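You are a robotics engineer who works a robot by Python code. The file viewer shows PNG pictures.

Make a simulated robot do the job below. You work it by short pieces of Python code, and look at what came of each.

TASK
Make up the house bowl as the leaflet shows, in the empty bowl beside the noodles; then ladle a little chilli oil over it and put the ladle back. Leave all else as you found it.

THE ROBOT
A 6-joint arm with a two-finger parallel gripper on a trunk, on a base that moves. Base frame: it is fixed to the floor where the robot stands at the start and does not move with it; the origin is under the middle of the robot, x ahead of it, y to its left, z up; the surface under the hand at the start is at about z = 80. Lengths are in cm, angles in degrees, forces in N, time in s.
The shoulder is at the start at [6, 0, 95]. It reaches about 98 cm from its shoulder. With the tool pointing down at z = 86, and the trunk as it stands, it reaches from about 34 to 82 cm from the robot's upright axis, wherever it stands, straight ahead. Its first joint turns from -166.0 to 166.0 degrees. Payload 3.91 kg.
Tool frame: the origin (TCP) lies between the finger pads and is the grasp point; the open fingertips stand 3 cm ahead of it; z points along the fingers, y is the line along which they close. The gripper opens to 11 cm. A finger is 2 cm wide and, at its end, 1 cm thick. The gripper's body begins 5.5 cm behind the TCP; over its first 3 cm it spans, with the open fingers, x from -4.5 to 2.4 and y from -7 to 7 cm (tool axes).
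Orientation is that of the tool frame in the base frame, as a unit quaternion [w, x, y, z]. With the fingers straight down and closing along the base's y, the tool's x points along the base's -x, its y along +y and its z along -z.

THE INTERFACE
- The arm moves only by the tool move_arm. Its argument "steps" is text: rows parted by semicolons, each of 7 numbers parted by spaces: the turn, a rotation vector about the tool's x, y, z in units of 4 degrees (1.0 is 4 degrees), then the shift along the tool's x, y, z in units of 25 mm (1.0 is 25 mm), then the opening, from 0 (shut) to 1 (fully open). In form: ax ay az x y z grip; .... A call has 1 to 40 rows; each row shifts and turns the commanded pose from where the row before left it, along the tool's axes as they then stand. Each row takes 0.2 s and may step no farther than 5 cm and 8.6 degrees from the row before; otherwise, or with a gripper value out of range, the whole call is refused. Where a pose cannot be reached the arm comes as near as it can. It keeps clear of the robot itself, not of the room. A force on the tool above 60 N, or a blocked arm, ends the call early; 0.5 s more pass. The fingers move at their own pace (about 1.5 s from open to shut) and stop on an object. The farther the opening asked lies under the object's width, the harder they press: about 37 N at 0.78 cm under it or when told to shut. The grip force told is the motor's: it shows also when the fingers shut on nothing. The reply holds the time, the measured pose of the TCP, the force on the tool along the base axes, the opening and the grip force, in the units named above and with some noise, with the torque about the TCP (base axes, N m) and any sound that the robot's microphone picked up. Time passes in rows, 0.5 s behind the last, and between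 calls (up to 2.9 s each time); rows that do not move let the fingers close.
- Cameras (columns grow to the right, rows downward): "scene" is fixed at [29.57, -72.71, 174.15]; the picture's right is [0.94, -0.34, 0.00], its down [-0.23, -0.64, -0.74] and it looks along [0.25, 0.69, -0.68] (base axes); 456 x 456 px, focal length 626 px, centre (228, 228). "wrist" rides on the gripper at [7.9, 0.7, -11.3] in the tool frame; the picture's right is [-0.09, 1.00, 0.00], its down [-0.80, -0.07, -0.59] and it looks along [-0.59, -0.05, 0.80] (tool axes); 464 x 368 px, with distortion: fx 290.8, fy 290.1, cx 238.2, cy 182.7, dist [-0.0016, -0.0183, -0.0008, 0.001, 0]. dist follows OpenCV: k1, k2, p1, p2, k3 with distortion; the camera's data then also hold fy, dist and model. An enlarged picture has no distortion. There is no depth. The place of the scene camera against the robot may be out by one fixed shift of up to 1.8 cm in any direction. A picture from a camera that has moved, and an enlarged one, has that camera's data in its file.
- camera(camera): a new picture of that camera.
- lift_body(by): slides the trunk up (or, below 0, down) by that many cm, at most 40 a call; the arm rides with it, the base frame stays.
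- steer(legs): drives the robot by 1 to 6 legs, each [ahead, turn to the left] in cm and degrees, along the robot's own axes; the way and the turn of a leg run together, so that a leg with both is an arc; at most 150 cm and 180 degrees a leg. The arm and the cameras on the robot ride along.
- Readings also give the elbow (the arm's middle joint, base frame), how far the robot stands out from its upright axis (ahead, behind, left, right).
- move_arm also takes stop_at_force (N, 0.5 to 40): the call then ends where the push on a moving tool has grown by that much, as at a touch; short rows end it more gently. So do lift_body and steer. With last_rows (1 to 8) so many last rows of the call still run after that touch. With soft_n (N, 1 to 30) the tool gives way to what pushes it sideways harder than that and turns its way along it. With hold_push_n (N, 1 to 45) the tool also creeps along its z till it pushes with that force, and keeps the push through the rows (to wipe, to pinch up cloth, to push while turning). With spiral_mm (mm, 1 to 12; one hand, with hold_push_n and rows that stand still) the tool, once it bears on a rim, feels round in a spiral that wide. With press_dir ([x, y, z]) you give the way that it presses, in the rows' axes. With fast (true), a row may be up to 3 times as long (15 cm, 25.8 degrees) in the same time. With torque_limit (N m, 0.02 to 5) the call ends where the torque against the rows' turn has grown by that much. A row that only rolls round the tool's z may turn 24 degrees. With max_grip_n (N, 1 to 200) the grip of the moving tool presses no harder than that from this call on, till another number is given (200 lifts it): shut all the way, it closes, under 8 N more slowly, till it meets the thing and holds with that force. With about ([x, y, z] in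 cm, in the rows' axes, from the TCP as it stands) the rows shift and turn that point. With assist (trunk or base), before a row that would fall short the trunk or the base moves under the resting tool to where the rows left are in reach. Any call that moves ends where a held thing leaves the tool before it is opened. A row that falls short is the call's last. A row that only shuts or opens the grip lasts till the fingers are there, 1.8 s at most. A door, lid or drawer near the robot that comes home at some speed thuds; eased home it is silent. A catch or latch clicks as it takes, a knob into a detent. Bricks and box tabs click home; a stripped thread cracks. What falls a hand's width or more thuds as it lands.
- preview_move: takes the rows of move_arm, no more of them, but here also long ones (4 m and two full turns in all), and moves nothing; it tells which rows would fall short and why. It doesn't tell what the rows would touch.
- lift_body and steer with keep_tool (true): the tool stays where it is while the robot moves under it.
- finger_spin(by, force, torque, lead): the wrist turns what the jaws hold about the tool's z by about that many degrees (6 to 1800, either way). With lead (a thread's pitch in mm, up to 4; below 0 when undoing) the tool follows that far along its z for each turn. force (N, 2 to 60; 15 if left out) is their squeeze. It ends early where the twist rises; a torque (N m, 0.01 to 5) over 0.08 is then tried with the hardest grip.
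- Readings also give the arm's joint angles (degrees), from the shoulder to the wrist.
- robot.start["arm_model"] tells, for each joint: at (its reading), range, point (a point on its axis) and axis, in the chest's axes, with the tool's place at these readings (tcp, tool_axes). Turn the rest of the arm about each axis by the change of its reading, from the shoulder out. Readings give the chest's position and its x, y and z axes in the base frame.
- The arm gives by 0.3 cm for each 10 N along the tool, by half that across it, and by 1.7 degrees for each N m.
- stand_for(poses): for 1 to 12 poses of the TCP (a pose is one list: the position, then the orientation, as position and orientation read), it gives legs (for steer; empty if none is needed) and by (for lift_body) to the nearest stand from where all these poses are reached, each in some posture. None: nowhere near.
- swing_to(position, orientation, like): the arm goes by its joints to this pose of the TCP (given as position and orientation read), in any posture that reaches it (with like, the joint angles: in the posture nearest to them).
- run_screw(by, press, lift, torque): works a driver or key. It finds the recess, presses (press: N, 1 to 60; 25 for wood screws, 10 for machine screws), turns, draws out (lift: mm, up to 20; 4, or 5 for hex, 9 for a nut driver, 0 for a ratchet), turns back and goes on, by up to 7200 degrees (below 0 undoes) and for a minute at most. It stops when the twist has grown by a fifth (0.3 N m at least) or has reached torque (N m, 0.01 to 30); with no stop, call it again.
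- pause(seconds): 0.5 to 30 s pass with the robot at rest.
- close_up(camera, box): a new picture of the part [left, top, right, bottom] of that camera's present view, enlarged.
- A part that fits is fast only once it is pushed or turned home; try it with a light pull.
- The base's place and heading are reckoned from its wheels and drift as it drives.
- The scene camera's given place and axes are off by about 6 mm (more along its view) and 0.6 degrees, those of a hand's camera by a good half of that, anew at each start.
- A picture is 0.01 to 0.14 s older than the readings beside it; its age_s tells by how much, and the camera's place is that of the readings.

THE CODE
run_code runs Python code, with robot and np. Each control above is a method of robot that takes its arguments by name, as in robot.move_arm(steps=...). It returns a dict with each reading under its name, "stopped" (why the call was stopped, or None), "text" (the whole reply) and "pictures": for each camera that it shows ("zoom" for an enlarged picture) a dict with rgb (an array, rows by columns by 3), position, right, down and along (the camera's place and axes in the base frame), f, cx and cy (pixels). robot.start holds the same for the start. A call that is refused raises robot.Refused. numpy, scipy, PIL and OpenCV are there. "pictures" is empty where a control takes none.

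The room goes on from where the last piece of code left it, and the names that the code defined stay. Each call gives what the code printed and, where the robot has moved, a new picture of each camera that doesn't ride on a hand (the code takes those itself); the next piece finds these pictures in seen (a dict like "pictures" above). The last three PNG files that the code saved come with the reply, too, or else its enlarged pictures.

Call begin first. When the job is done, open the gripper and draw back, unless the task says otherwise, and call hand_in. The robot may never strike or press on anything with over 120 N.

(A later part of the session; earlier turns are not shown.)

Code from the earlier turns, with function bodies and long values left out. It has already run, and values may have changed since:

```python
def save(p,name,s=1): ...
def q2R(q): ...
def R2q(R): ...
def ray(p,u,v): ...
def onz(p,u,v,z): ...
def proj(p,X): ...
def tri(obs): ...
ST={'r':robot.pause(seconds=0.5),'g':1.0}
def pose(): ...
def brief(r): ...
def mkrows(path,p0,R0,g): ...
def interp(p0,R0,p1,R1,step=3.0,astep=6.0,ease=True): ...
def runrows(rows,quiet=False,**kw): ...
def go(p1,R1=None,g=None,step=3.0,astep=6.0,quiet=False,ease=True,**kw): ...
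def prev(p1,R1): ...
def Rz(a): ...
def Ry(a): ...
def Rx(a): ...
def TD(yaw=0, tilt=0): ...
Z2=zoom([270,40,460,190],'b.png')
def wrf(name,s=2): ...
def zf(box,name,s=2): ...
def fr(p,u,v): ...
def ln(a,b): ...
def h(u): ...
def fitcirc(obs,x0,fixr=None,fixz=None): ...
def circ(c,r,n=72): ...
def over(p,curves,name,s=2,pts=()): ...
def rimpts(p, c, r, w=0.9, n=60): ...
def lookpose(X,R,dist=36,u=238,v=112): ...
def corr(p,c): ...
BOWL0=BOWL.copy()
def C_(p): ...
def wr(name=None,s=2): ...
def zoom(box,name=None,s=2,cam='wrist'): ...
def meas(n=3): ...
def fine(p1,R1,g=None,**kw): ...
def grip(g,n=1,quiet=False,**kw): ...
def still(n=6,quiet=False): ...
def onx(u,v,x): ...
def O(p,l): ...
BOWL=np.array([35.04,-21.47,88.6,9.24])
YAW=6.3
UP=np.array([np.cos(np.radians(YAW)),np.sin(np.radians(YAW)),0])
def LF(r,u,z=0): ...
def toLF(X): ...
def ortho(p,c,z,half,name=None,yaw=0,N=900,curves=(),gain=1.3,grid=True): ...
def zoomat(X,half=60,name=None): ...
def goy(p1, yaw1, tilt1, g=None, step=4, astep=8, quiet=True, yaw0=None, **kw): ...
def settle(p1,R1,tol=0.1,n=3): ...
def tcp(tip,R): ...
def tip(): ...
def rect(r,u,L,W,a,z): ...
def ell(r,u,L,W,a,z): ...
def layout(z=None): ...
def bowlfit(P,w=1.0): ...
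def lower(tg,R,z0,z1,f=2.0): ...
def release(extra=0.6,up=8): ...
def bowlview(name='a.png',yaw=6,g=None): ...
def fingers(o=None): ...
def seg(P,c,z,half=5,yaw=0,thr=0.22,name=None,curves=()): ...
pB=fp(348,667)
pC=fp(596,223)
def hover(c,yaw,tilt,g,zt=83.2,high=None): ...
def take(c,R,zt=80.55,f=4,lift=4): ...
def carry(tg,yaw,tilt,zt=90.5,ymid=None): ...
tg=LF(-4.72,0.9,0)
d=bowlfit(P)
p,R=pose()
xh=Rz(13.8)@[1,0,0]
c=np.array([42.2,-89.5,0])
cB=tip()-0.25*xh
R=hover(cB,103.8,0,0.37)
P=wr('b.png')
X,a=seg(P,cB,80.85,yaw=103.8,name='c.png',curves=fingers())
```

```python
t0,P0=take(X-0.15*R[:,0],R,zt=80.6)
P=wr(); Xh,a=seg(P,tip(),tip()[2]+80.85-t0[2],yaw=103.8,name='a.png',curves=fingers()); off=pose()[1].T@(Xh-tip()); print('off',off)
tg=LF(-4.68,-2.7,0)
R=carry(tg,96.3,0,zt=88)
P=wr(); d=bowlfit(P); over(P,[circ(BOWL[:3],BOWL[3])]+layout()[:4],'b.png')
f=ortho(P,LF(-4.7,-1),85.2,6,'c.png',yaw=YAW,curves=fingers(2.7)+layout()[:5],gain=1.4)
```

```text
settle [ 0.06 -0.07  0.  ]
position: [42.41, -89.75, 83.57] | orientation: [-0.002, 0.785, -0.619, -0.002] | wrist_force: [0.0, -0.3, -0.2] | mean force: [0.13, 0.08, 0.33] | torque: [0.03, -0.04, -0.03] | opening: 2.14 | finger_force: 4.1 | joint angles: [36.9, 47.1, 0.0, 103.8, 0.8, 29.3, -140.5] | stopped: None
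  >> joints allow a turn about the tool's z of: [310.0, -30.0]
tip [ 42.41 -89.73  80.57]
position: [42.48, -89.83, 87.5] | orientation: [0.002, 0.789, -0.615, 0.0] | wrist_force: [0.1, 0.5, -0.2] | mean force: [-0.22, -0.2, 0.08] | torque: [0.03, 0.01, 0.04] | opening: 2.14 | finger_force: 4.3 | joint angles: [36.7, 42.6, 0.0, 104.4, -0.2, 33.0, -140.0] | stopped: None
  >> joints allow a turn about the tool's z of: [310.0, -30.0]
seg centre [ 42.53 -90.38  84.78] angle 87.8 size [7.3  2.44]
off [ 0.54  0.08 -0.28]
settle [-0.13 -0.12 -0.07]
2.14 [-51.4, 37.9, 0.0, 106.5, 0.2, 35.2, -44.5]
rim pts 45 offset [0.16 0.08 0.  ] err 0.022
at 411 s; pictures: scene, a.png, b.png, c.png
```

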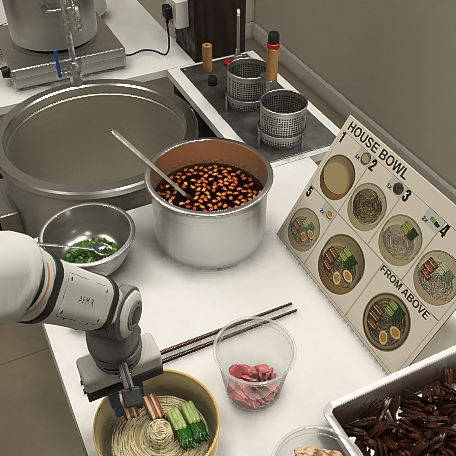

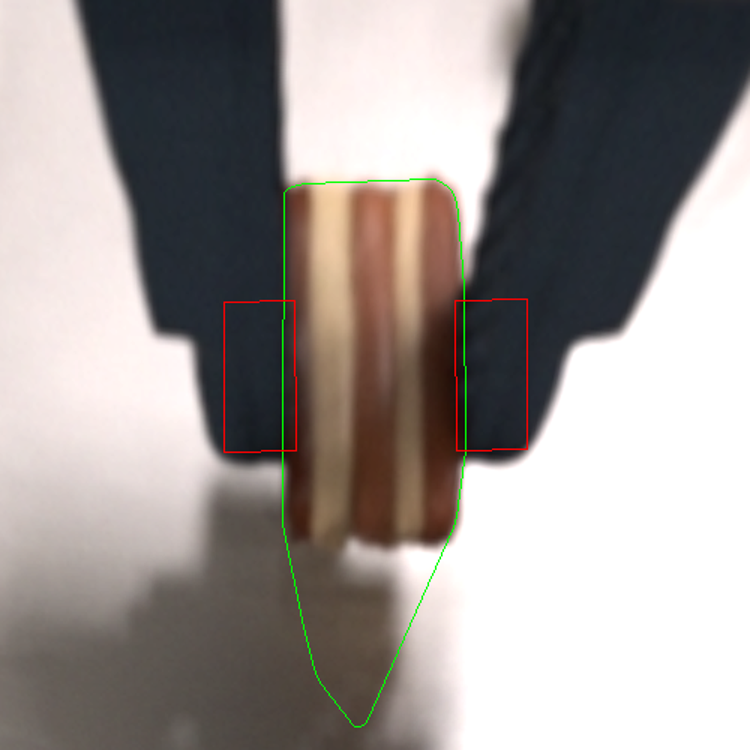

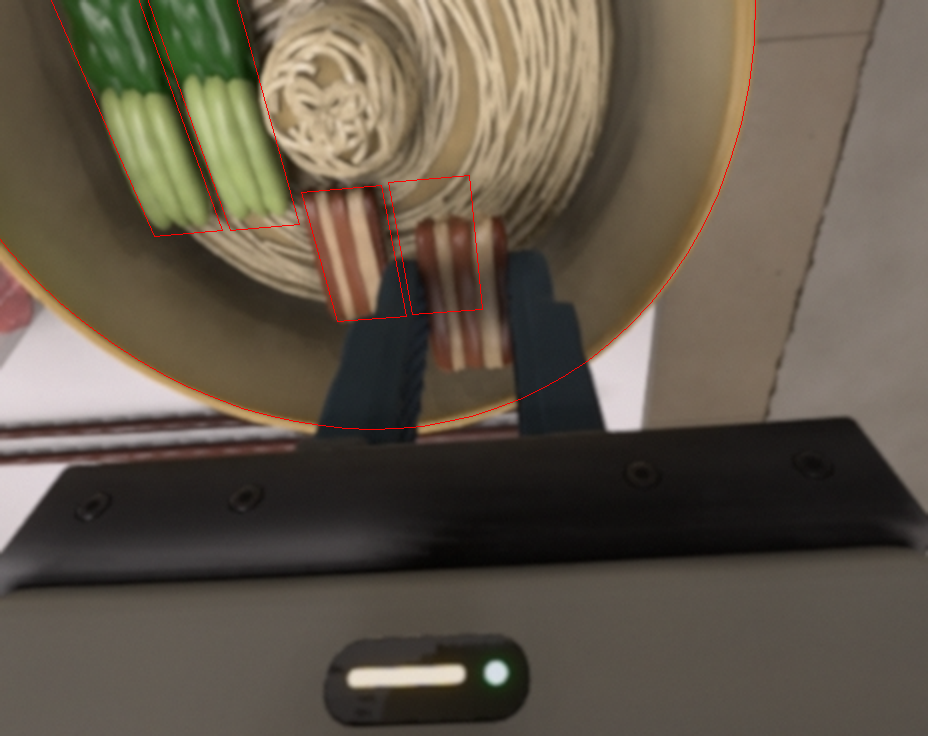

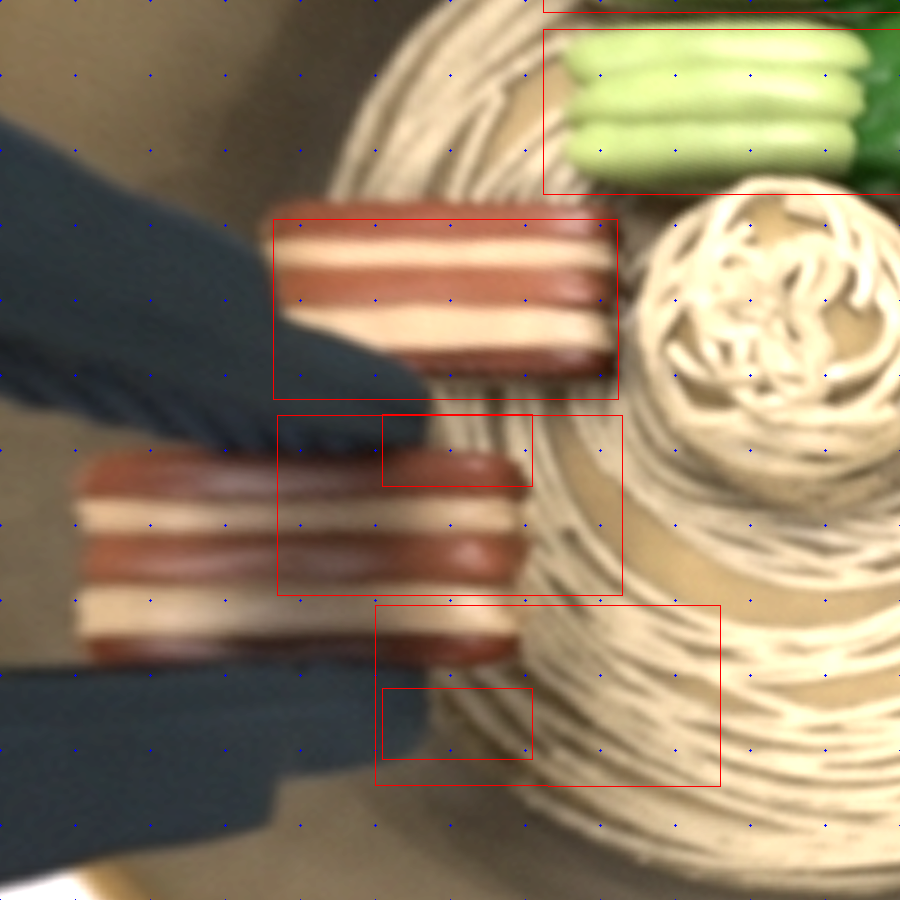

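```python
tg=LF(-4.72,-2.5,0)
lower(tg,R,86.0,84.3)
tB=toLF(tip())
release(0.5,up=3.2)
grip(0.0,1,True,max_grip_n=4); still(3)
t=LF(-4.7,tB[1]-1.1-0.95-0.45,87.6)
go(tcp(t,R),R,step=1,quiet=True); print(settle(tcp(t,R),R))
P=wr('a.png')
f=ortho(P,LF(-4.7,-2),85.2,6,'c.png',yaw=YAW,curves=fingers()+layout()[:5],gain=1.4)
```

```text
settled [-0.03  0.03  0.05]
position: [32.13, -17.24, 87.41] | orientation: [-0.001, 0.745, -0.667, 0.002] | wrist_force: [0.0, 0.7, 0.7] | torque: [0.02, -0.01, -0.01] | opening: 2.14 | finger_force: 4.1 | joint angles: [-51.2, 42.0, 0.0, 105.8, -0.4, 32.0, -44.3] | stopped: stopped in row 15: the force on the tool changed by as much as was asked; the commanded pose now lies on the row's line, as far along as the tool got
  >> joints allow a turn about the tool's z of: [210.0, -120.0]
  >> stopped in row 15: the force on the tool changed by as much as was asked; the commanded pose now lies on the row's line, as far along as the tool got
position: [32.14, -17.24, 87.41] | orientation: [-0.001, 0.745, -0.667, 0.002] | wrist_force: [-0.5, 0.6, 0.0] | mean force: [-0.11, -0.05, 0.55] | torque: [-0.03, 0.02, 0.0] | opening: 2.14 | finger_force: 3.6 | joint angles: [-51.2, 42.0, 0.0, 105.8, -0.4, 32.0, -44.3] | stopped: None
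  >> joints allow a turn about the tool's z of: [210.0, -120.0]
tip [ 32.15 -17.24  84.41] LF [-4.52 -2.41 84.41]
position: [32.1, -17.22, 87.38] | orientation: [-0.004, 0.745, -0.667, 0.001] | wrist_force: [0.6, 0.6, 1.0] | mean force: [0.1, 0.26, -0.04] | torque: [-0.03, -0.02, -0.04] | opening: 2.67 | finger_force: 0.1 | joint angles: [-51.2, 41.9, 0.0, 106.1, -0.2, 31.5, -44.5] | stopped: None
  >> joints allow a turn about the tool's z of: [210.0, -120.0]
position: [32.09, -17.3, 90.56] | orientation: [-0.003, 0.745, -0.667, 0.001] | wrist_force: [0.1, -0.2, 1.5] | mean force: [-0.18, 0.1, -0.05] | torque: [0.01, 0.03, 0.02] | opening: 0.0 | finger_force: 4.8 | joint angles: [-51.2, 38.4, 0.0, 106.3, -0.2, 34.8, -44.5] | stopped: None
  >> joints allow a turn about the tool's z of: [210.0, -120.0]
[ 0.    0.08 -0.01]
at 428 s; pictures: scene, a.png, c.png
```

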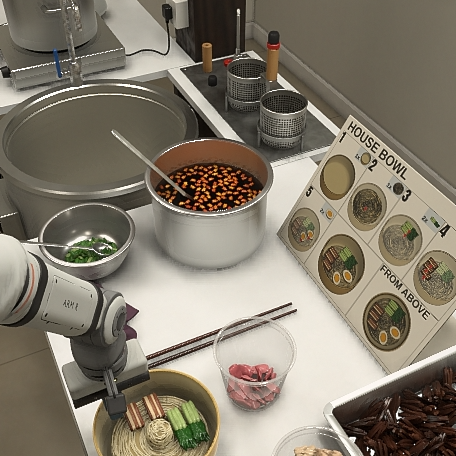

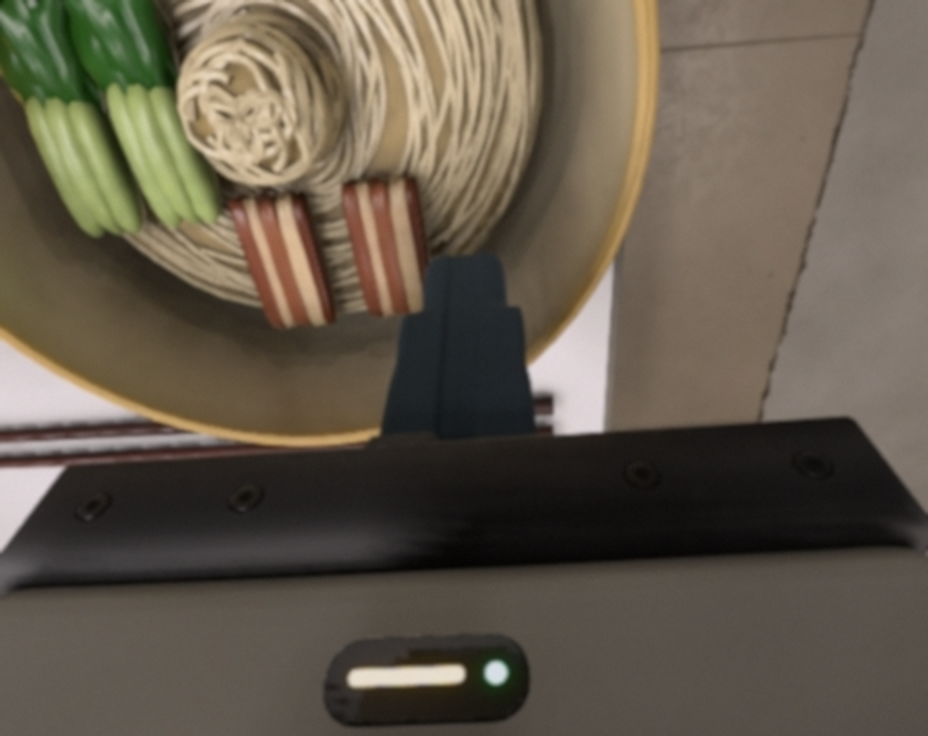

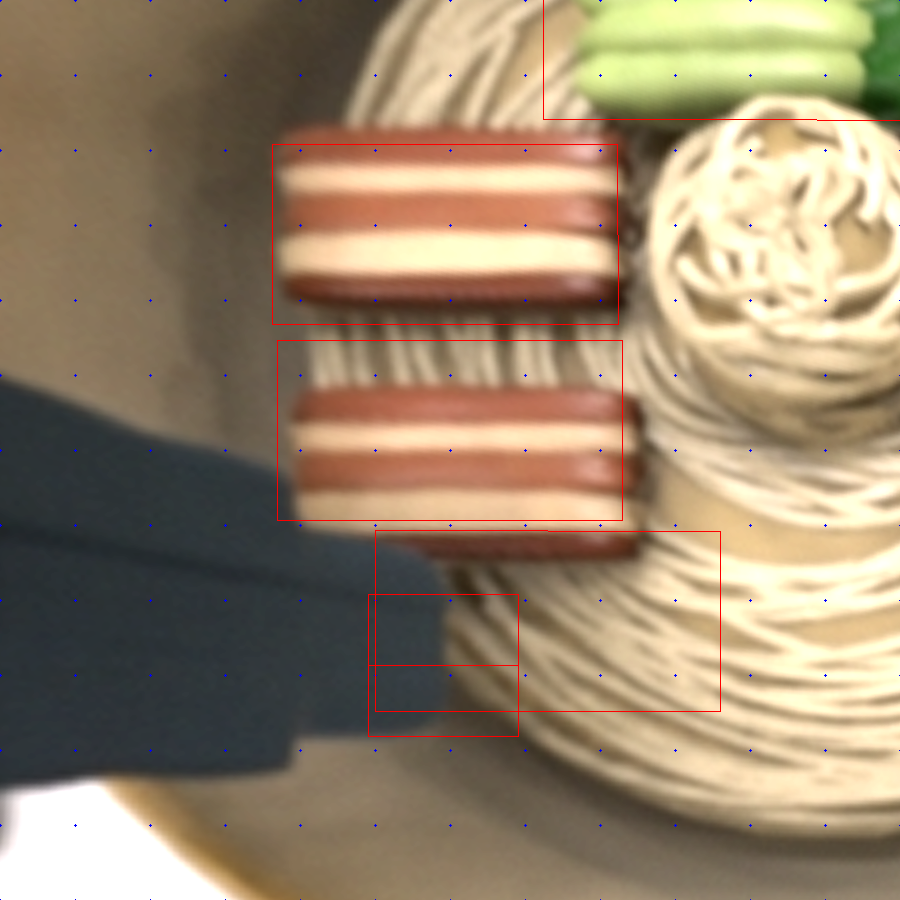

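```python
u0=toLF(tip())[1]; print(u0)
t=LF(-4.55,u0,84.6)
go(tcp(t,R),R,step=0.4,stop_at_force=3,quiet=True); print(settle(tcp(t,R),R,tol=0.15),toLF(tip()))
t=LF(-4.55,u0+1.35,84.6)
go(tcp(t,R),R,step=0.15,ease=False,stop_at_force=3,quiet=True); still(3); print(toLF(tip()))
P=wr()
f=ortho(P,LF(-4.7,-2),85.2,6,'a.png',yaw=YAW,curves=fingers()+layout()[:5],gain=1.4)
p,_=pose(); go(p-0.4*UP,R,quiet=True); go(p-0.4*UP+[0,0,7],R,step=1.5,quiet=True)
P,d,f=bowlview('b.png',g=0.9)
```

```text
-4.873589365362281
[ 0.14 -0.04 -0.01] [-4.48 -4.75 84.59]
position: [31.0, -17.19, 87.43] | orientation: [0.0, 0.745, -0.667, -0.002] | wrist_force: [-0.5, -0.4, 0.9] | mean force: [0.23, -0.16, 0.15] | torque: [-0.01, -0.01, 0.0] | opening: 0.0 | finger_force: 4.3 | joint angles: [-52.0, 41.2, 0.0, 107.4, 0.2, 31.4, -44.0] | stopped: None
  >> joints allow a turn about the tool's z of: [210.0, -130.0]
[-4.71 -3.55 84.43]
rim pts 120 offset [-0.08  0.05  0.  ] err 0.014
at 443 s; pictures: scene, a.png, b.png
```

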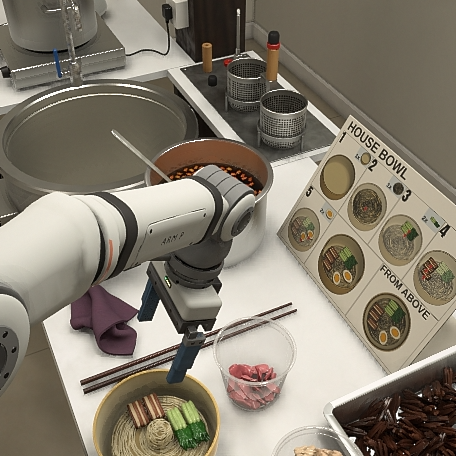

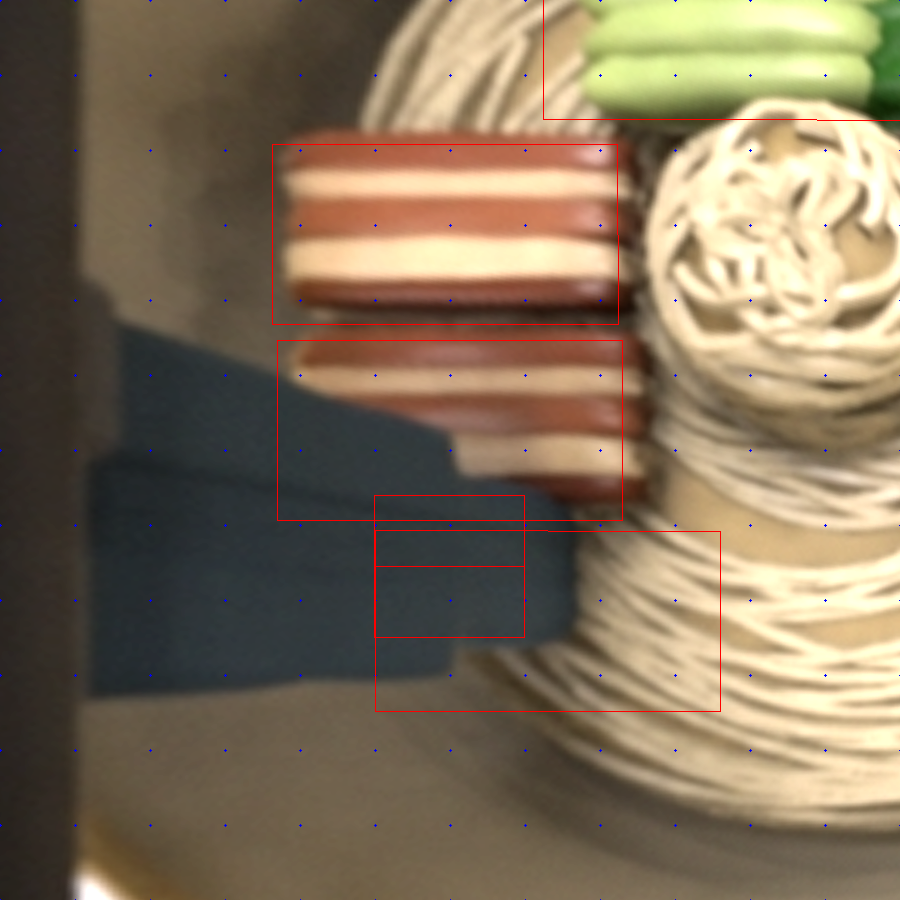

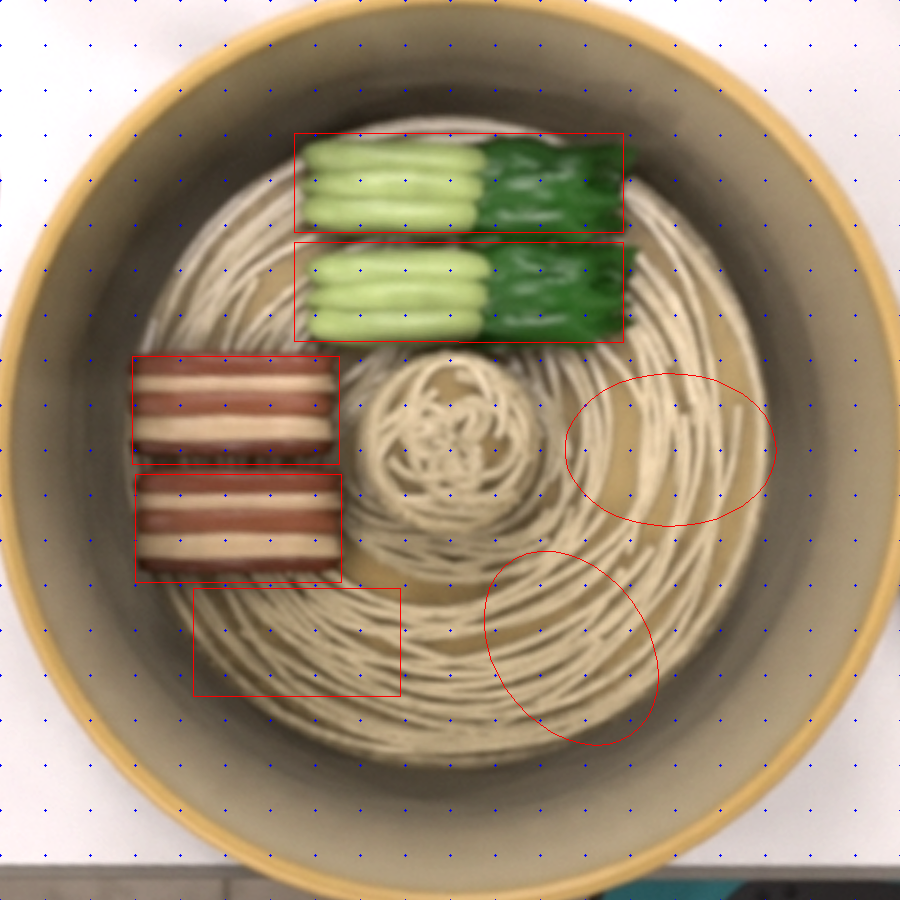

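```python
over(C_(Z2),[circ([*BOWL0[:2],88.6],9.45),circ([*BOWL0[:2],84.6],9.1),circ([*BOWL0[:2],83],8.6)],'c.png')
goy([42,-60,110],50,15)
R=hover(pC,96.9,10,5.8/11,high=103)
P=wr('a.png'); X,a=seg(P,pC,80.8,yaw=96.9,name='b.png',curves=fingers(),thr=0.3)
```

```text
settle [ 0.05 -0.04  0.03]
seg centre [ 45.54 -97.01  80.8 ] angle -0.6 size [2.52 4.64]
at 455 s; pictures: scene, c.png, a.png, b.png
```

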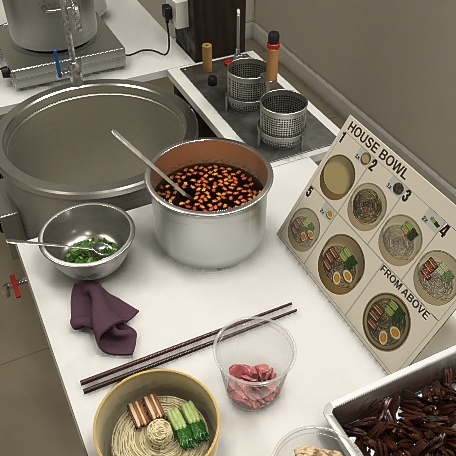

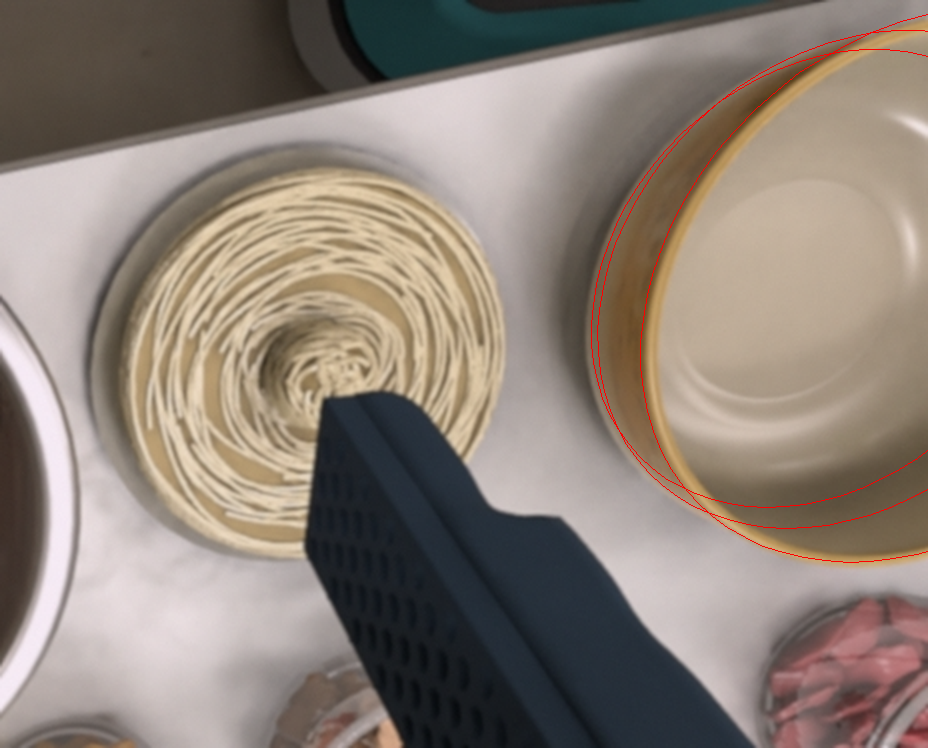

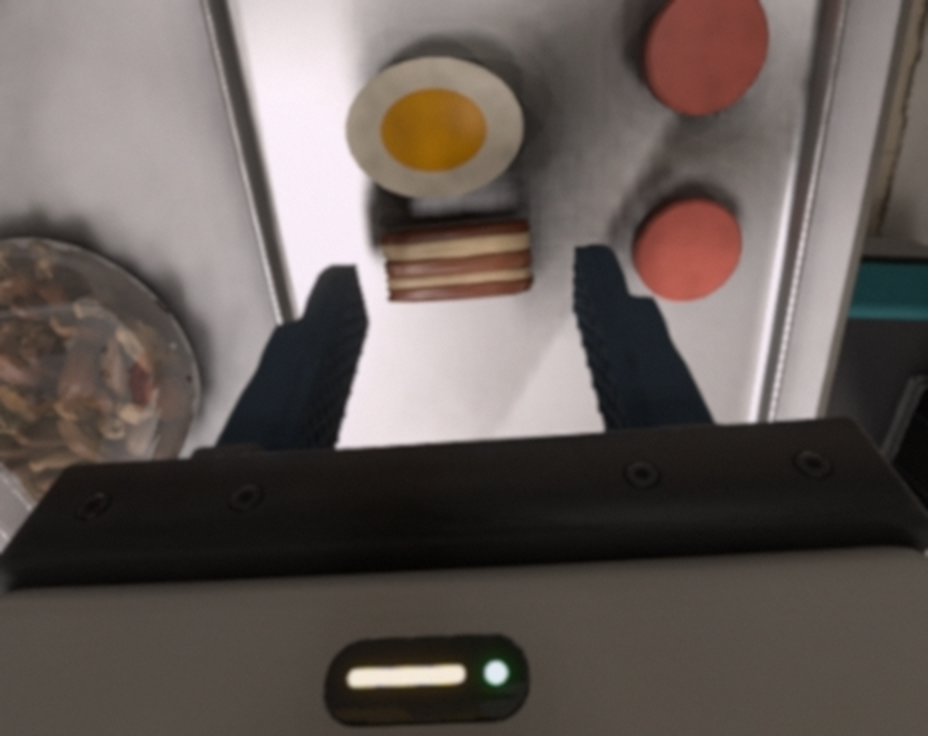

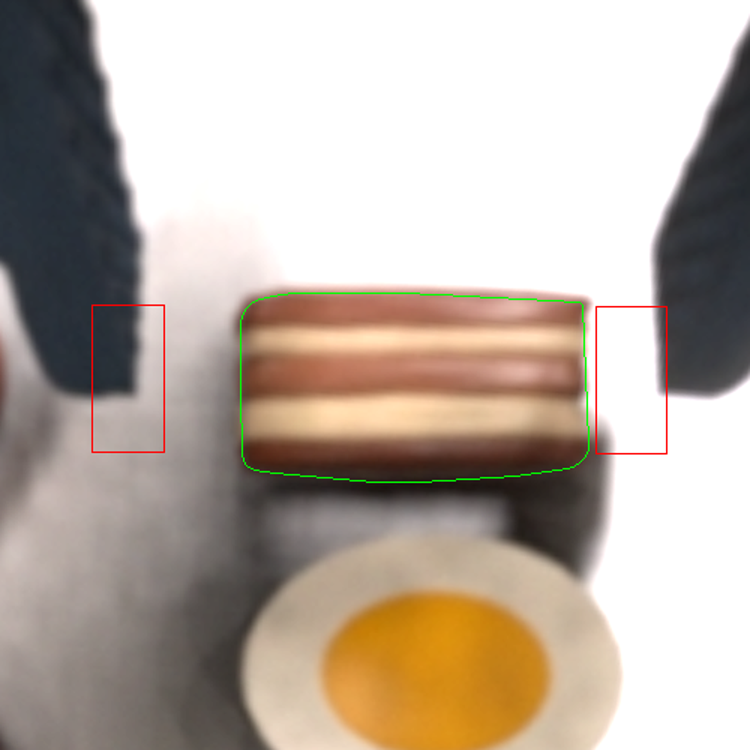

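```python
xh=Rz(96.9)@[1,0,0]
go(tcp([*(X+0.15*xh)[:2],83],R),R,quiet=True)
t0,P0=take(X+0.15*xh,R,zt=80.68)
P=wr('a.png'); Xh,a=seg(P,tip(),tip()[2]+80.8-t0[2],yaw=96.9,name='b.png',curves=fingers(),thr=0.33); print('off',Rz(96.9).T@(Xh-tip()))
tg=LF(-3.3,-4.1,0)
R=carry(tg,6.3,10,zt=90)
P=wr(); d=bowlfit(P)
f=ortho(P,LF(-3.5,-3),85.2,7,'c.png',yaw=YAW,curves=fingers(5.1)+layout()[:5],gain=1.4)
```

```text
settle [0.12 0.06 0.03]
position: [45.36, -96.44, 83.61] | orientation: [0.059, 0.745, -0.662, 0.061] | wrist_force: [0.1, 0.2, 0.4] | mean force: [-0.37, 0.1, 0.79] | torque: [0.01, -0.02, -0.03] | opening: 4.56 | finger_force: 4.6 | joint angles: [37.6, 50.8, 0.0, 95.1, -15.8, 28.3, -120.3] | stopped: None
  >> joints allow a turn about the tool's z of: [290.0, -50.0]
tip [ 45.4  -96.95  80.65]
position: [45.45, -96.37, 87.79] | orientation: [0.059, 0.745, -0.661, 0.067] | wrist_force: [0.1, -0.7, -0.6] | mean force: [0.04, 0.09, -0.26] | torque: [0.01, -0.03, -0.02] | opening: 4.56 | finger_force: 4.4 | joint angles: [37.6, 46.4, 0.0, 96.0, -14.1, 31.2, -122.2] | stopped: None
  >> joints allow a turn about the tool's z of: [290.0, -50.0]
seg centre [ 45.64 -97.17  84.98] angle 0.5 size [2.34 4.52]
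off [-0.28 -0.09  0.15]
settle [-0.03 -0.01 -0.05]
4.56 [-48.3, 37.2, 0.0, 104.2, 9.3, 46.4, 35.7]
rim pts 64 offset [-0.07 -0.09  0.  ] err 0.017
at 476 s; pictures: scene, a.png, b.png, c.png
```

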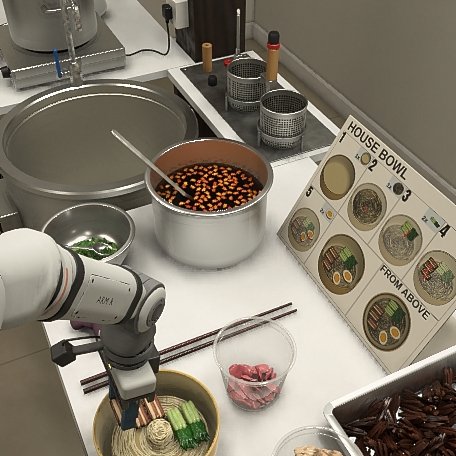

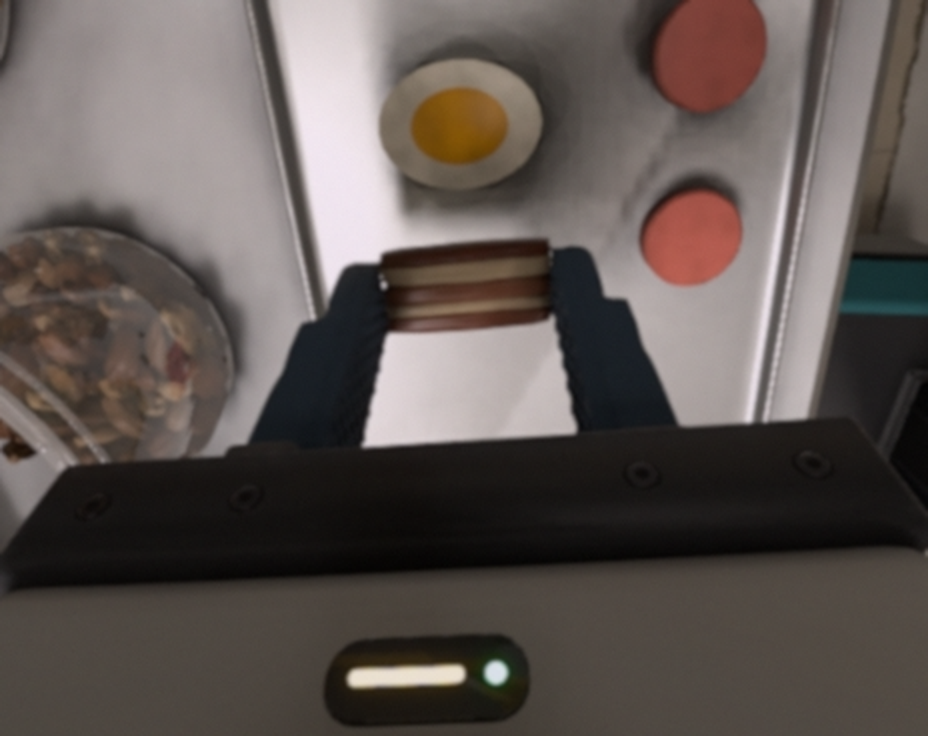

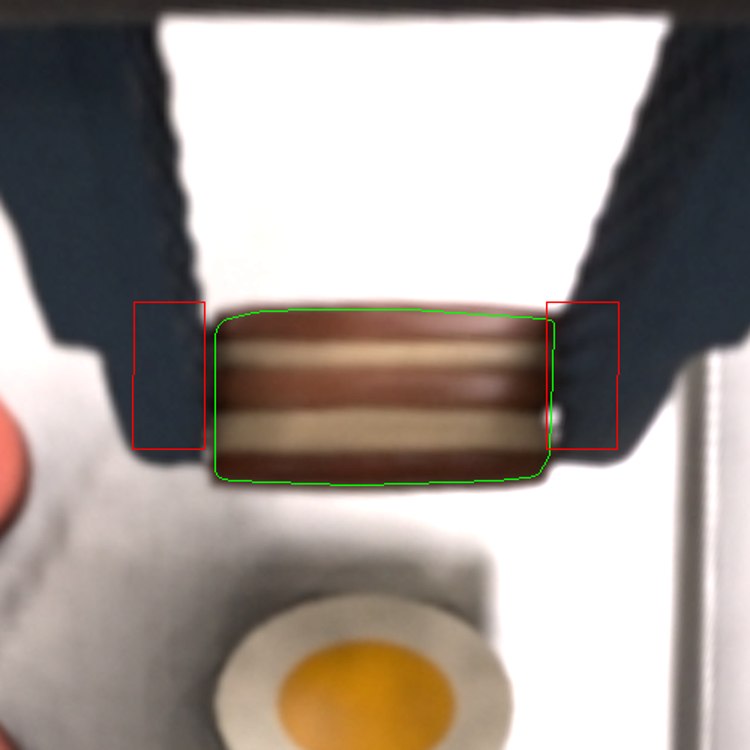

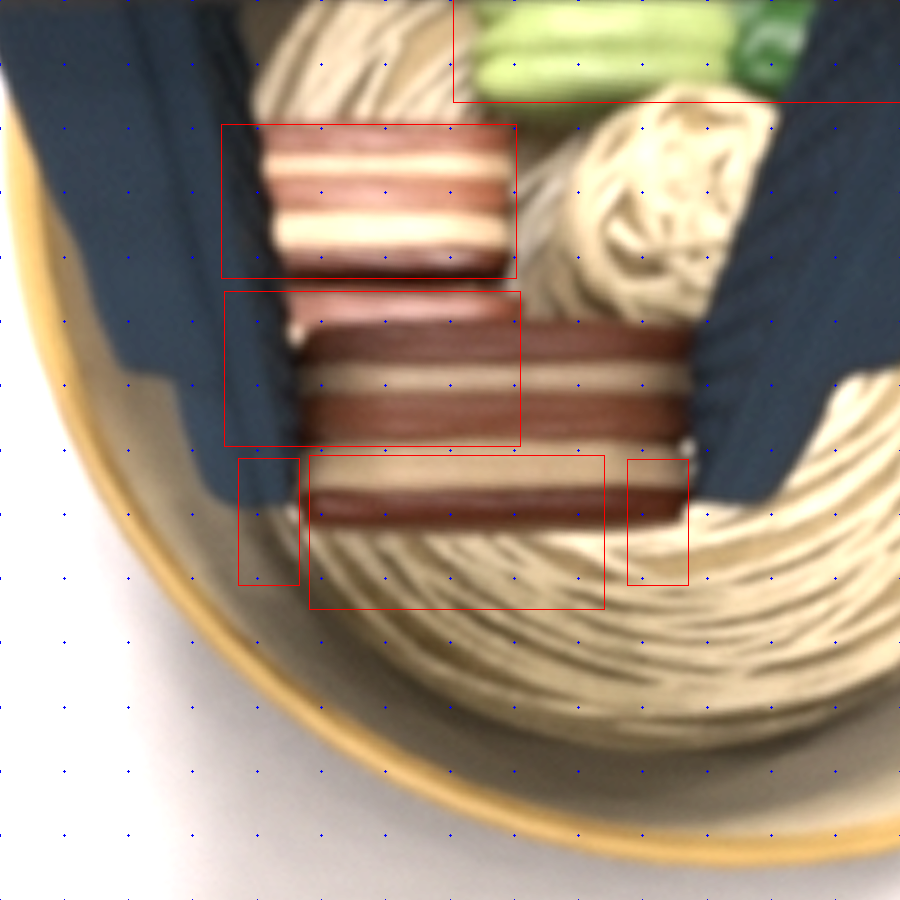

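```python
tg=LF(-3.28,-4.02,0)
lower(tg,R,86.2,84.45)
P=wr('a.png')
```

```text
settled [-0.01 -0.01  0.03]
position: [31.28, -18.65, 87.7] | orientation: [-0.092, -0.055, 0.994, -0.004] | wrist_force: [-0.3, -0.2, 0.8] | torque: [0.02, -0.03, 0.01] | opening: 4.56 | finger_force: 4.4 | joint angles: [-48.1, 43.0, 0.0, 103.8, 10.9, 41.3, 33.5] | stopped: stopped in row 15: the force on the tool changed by as much as was asked; the commanded pose now lies on the row's line, as far along as the tool got
  >> joints allow a turn about the tool's z of: [130.0, -200.0]
  >> stopped in row 15: the force on the tool changed by as much as was asked; the commanded pose now lies on the row's line, as far along as the tool got
position: [31.28, -18.65, 87.7] | orientation: [-0.092, -0.055, 0.994, -0.004] | wrist_force: [0.2, -0.4, 0.2] | mean force: [0.17, 0.08, 0.65] | torque: [-0.01, 0.01, -0.02] | opening: 4.56 | finger_force: 4.9 | joint angles: [-48.1, 43.0, 0.0, 103.8, 10.9, 41.3, 33.6] | stopped: None
  >> joints allow a turn about the tool's z of: [130.0, -200.0]
tip [ 30.73 -18.7   84.75] LF [-3.22 -3.98 84.75]
at 484 s; pictures: scene, a.png
```

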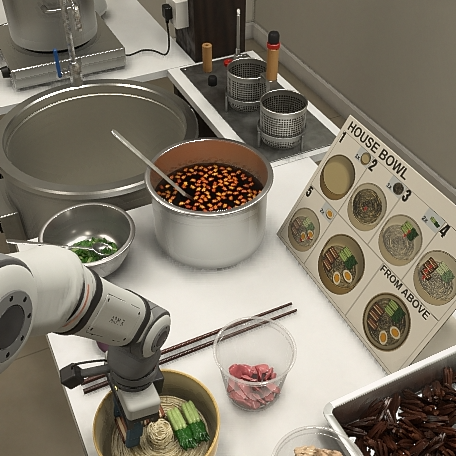

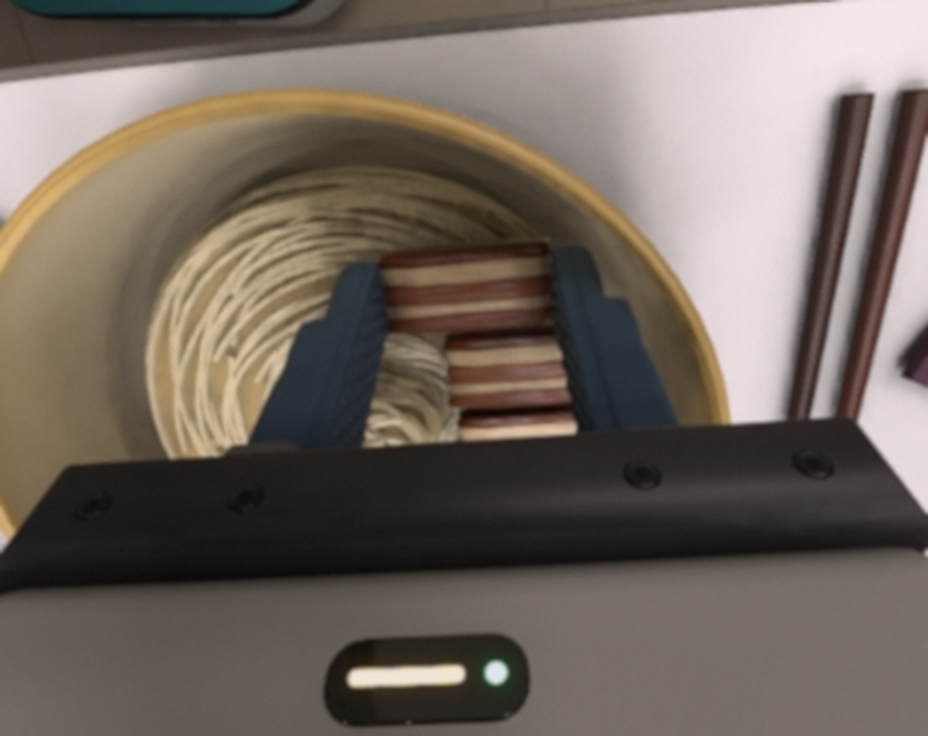

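```python
release(0.55)
P,d,f=bowlview('a.png',g=1.0)
goy([42,-60,111],3,20)
R=TD(0,22); goy(lookpose([45.3,-80.1,82.6],R,34),0,22,g=1.0); still(3,True)
EB=zoomat([45.3,-80.1,82.6],45); fb=ortho(EB,[45.3,-80.1],82.5,5,'b.png',gain=1.3)
goy(lookpose([45.8,-100.8,82.6],R,32),0,22,g=1.0); still(3,True)
EA=zoomat([45.8,-100.8,82.6],45); fa=ortho(EA,[45.8,-100.8],82.5,5,'c.png',gain=1.3)
```

```text
position: [31.31, -18.65, 87.72] | orientation: [-0.093, -0.055, 0.994, -0.004] | wrist_force: [-0.5, 0.2, 0.6] | mean force: [0.18, -0.01, -0.01] | torque: [0.03, 0.02, 0.0] | opening: 5.07 | finger_force: 0.1 | joint angles: [-48.1, 43.0, 0.0, 103.8, 10.9, 41.4, 33.5] | stopped: None
  >> joints allow a turn about the tool's z of: [130.0, -200.0]
rim pts 120 offset [-0.18  0.26  0.  ] err 0.014
at 500 s; pictures: scene, a.png, b.png, c.png
```

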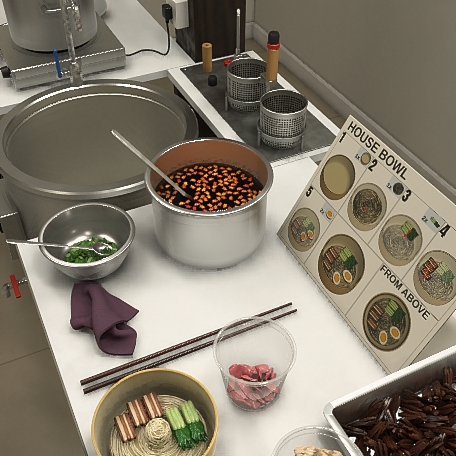

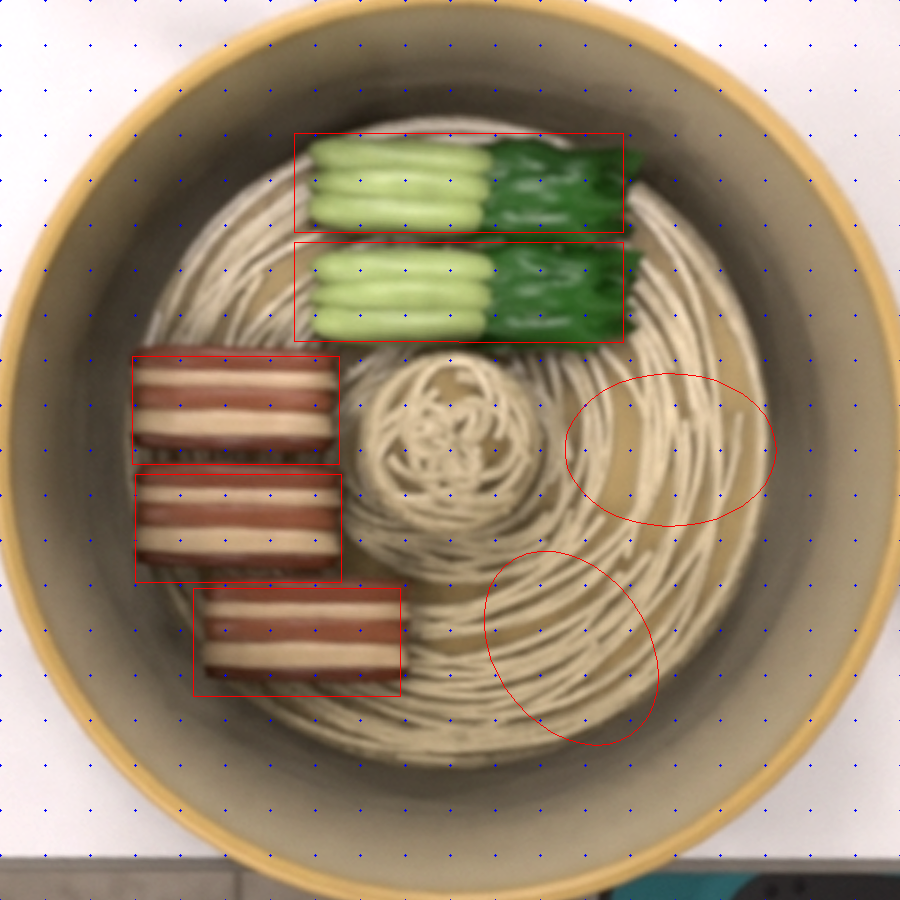

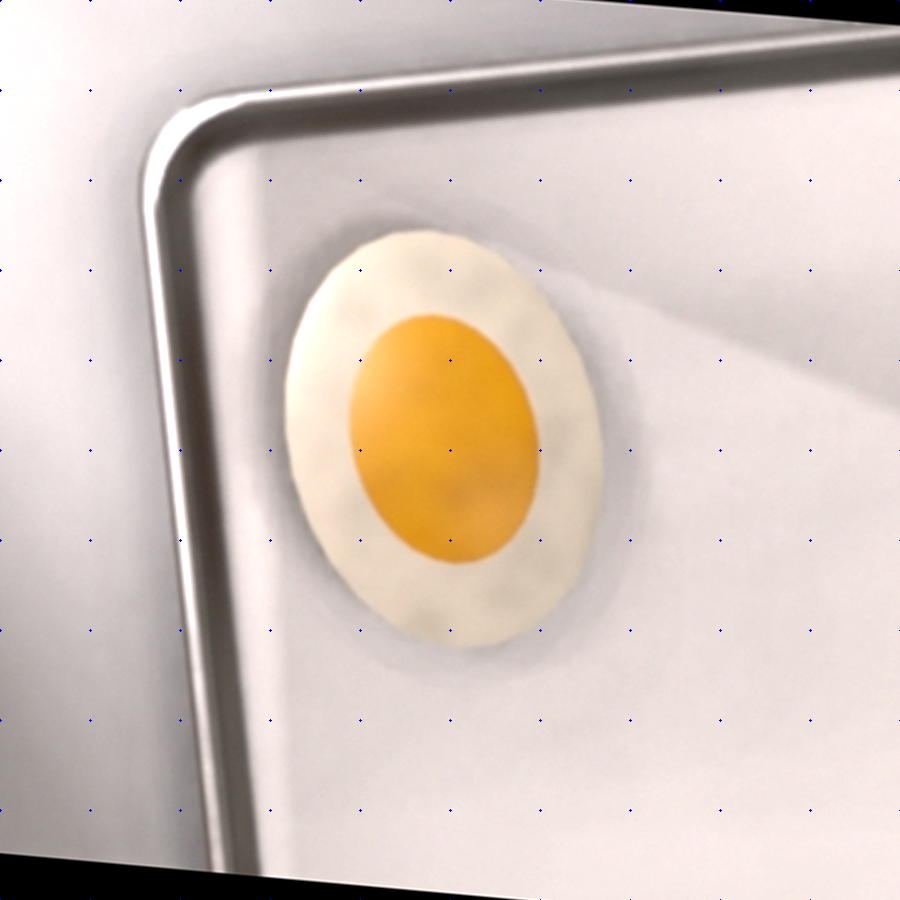

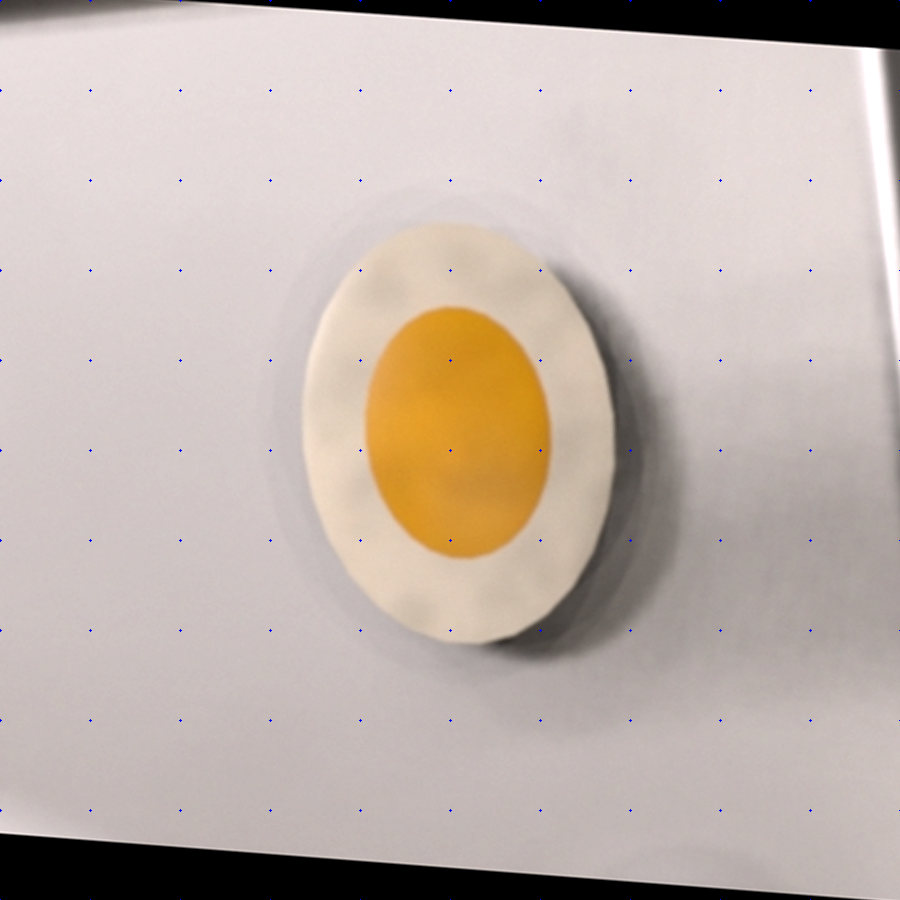

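```python
BOWL[:2]+=[-0.14,0.21]
YAW=5.5; UP=np.array([np.cos(np.radians(YAW)),np.sin(np.radians(YAW)),0]); RT=np.array([UP[1],-UP[0],0])
eA,aA=seg(EA,[46,-100.9],82.5,thr=0.5); eB,aB=seg(EB,[45.4,-80],82.5,thr=0.5)
yA=(aA%180)-90; yB=(aB%180)-90; print(yA,yB)
R=hover(eA,yA,0,5.2/11,zt=84,high=98)
P=wr('a.png'); X,a=seg(P,eA,82.5,yaw=yA,name='b.png',curves=fingers(),thr=0.5)
print(tri([(P,*proj(P,X)),(EA,*proj(EA,eA))]))
```

```text
seg centre [  46.   -100.89   82.5 ] angle -84.9 size [2.76 2.02]
seg centre [ 45.42 -80.04  82.5 ] angle -78.3 size [2.72 2.04]
5.132065932514678 11.67798275147706
settle [ 0.02  0.09 -0.02]
seg centre [  45.73 -100.9    82.5 ] angle -89.6 size [2.72 1.94]
(array([  46.01, -100.91,   81.95]), array([0., 0.]))
at 510 s; pictures: scene, a.png, b.png
```

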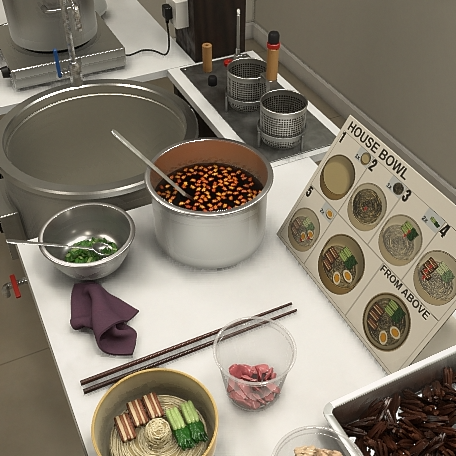

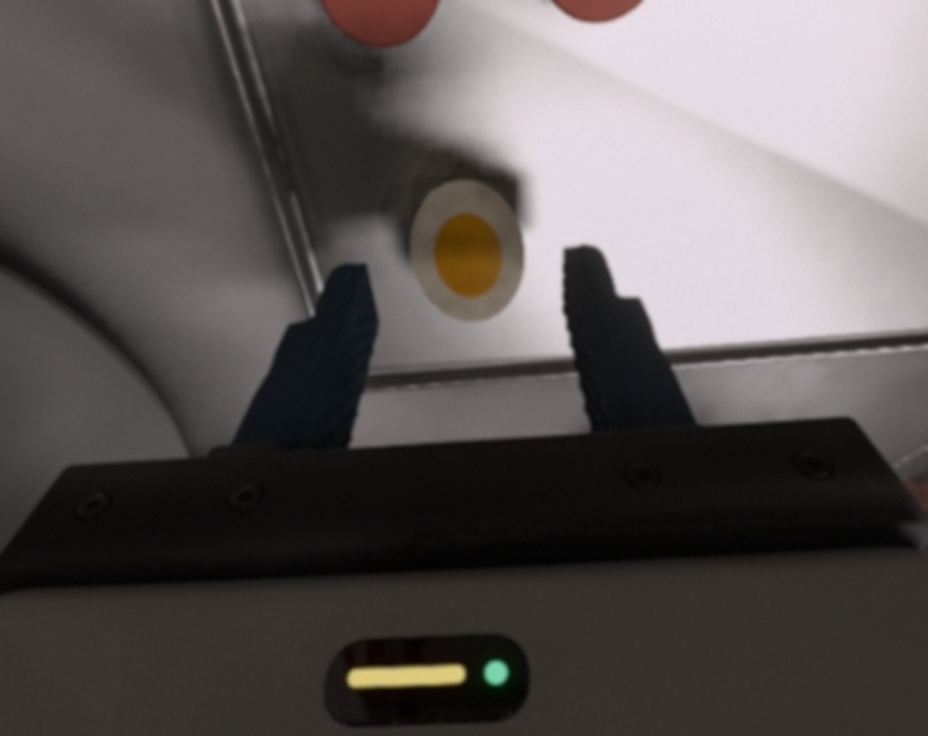

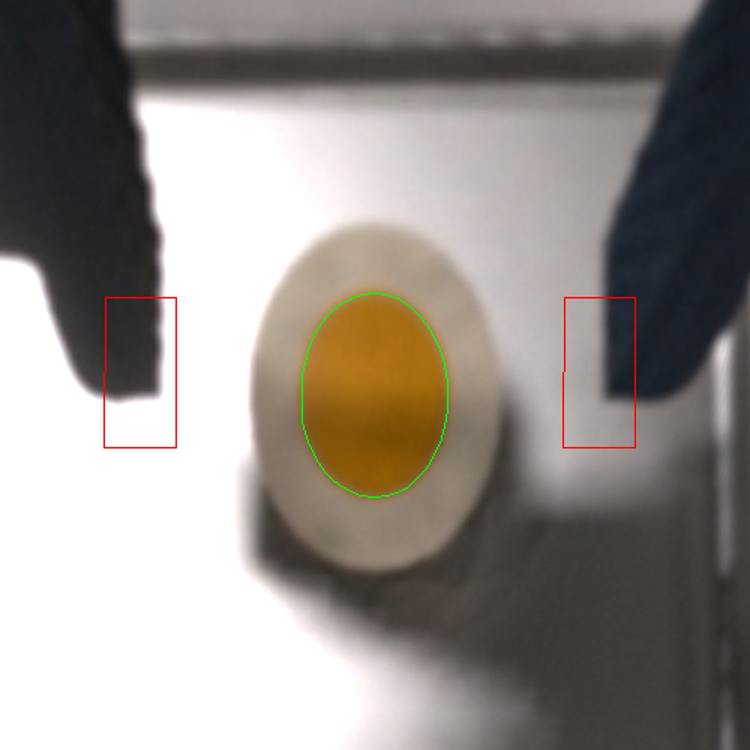

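```python
ZE=82.1
X,a=seg(P,eA,ZE,yaw=yA,thr=0.5)
t0,P0=take(X+0.3*R[:,0],R,zt=81.05,f=3); save(P0,'a.png',2)
P=wr('b.png'); Xh,a=seg(P,tip(),tip()[2]+ZE-t0[2],yaw=yA,name='c.png',curves=fingers(),thr=0.5); print('off',pose()[1].T@(Xh-tip()))
```

```text
seg centre [  45.93 -100.9    82.1 ] angle -89.5 size [2.76 2.02]
settle [-0.03  0.06 -0.18]
position: [45.67, -100.93, 83.86] | orientation: [-0.001, -0.045, 0.999, 0.0] | wrist_force: [0.1, 0.3, -0.2] | mean force: [0.1, -0.16, 0.14] | torque: [0.04, -0.02, 0.03] | opening: 3.39 | finger_force: 2.5 | joint angles: [43.1, 55.9, 0.0, 82.2, -0.3, 41.9, -47.5] | stopped: None
  >> joints allow a turn about the tool's z of: [220.0, -120.0]
tip [  45.66 -100.93   80.86]
position: [45.56, -100.92, 87.88] | orientation: [-0.001, -0.045, 0.999, 0.0] | wrist_force: [0.5, 0.4, 0.3] | mean force: [-0.51, -0.01, 0.3] | torque: [0.0, 0.0, -0.02] | opening: 3.39 | finger_force: 2.1 | joint angles: [43.2, 52.0, 0.0, 82.6, -0.2, 45.4, -47.6] | stopped: None
  >> joints allow a turn about the tool's z of: [220.0, -120.0]
seg centre [  45.9  -101.15   86.12] angle -89.7 size [2.82 2.04]
off [-0.32 -0.26 -1.24]
at 521 s; pictures: scene, a.png, b.png, c.png
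```

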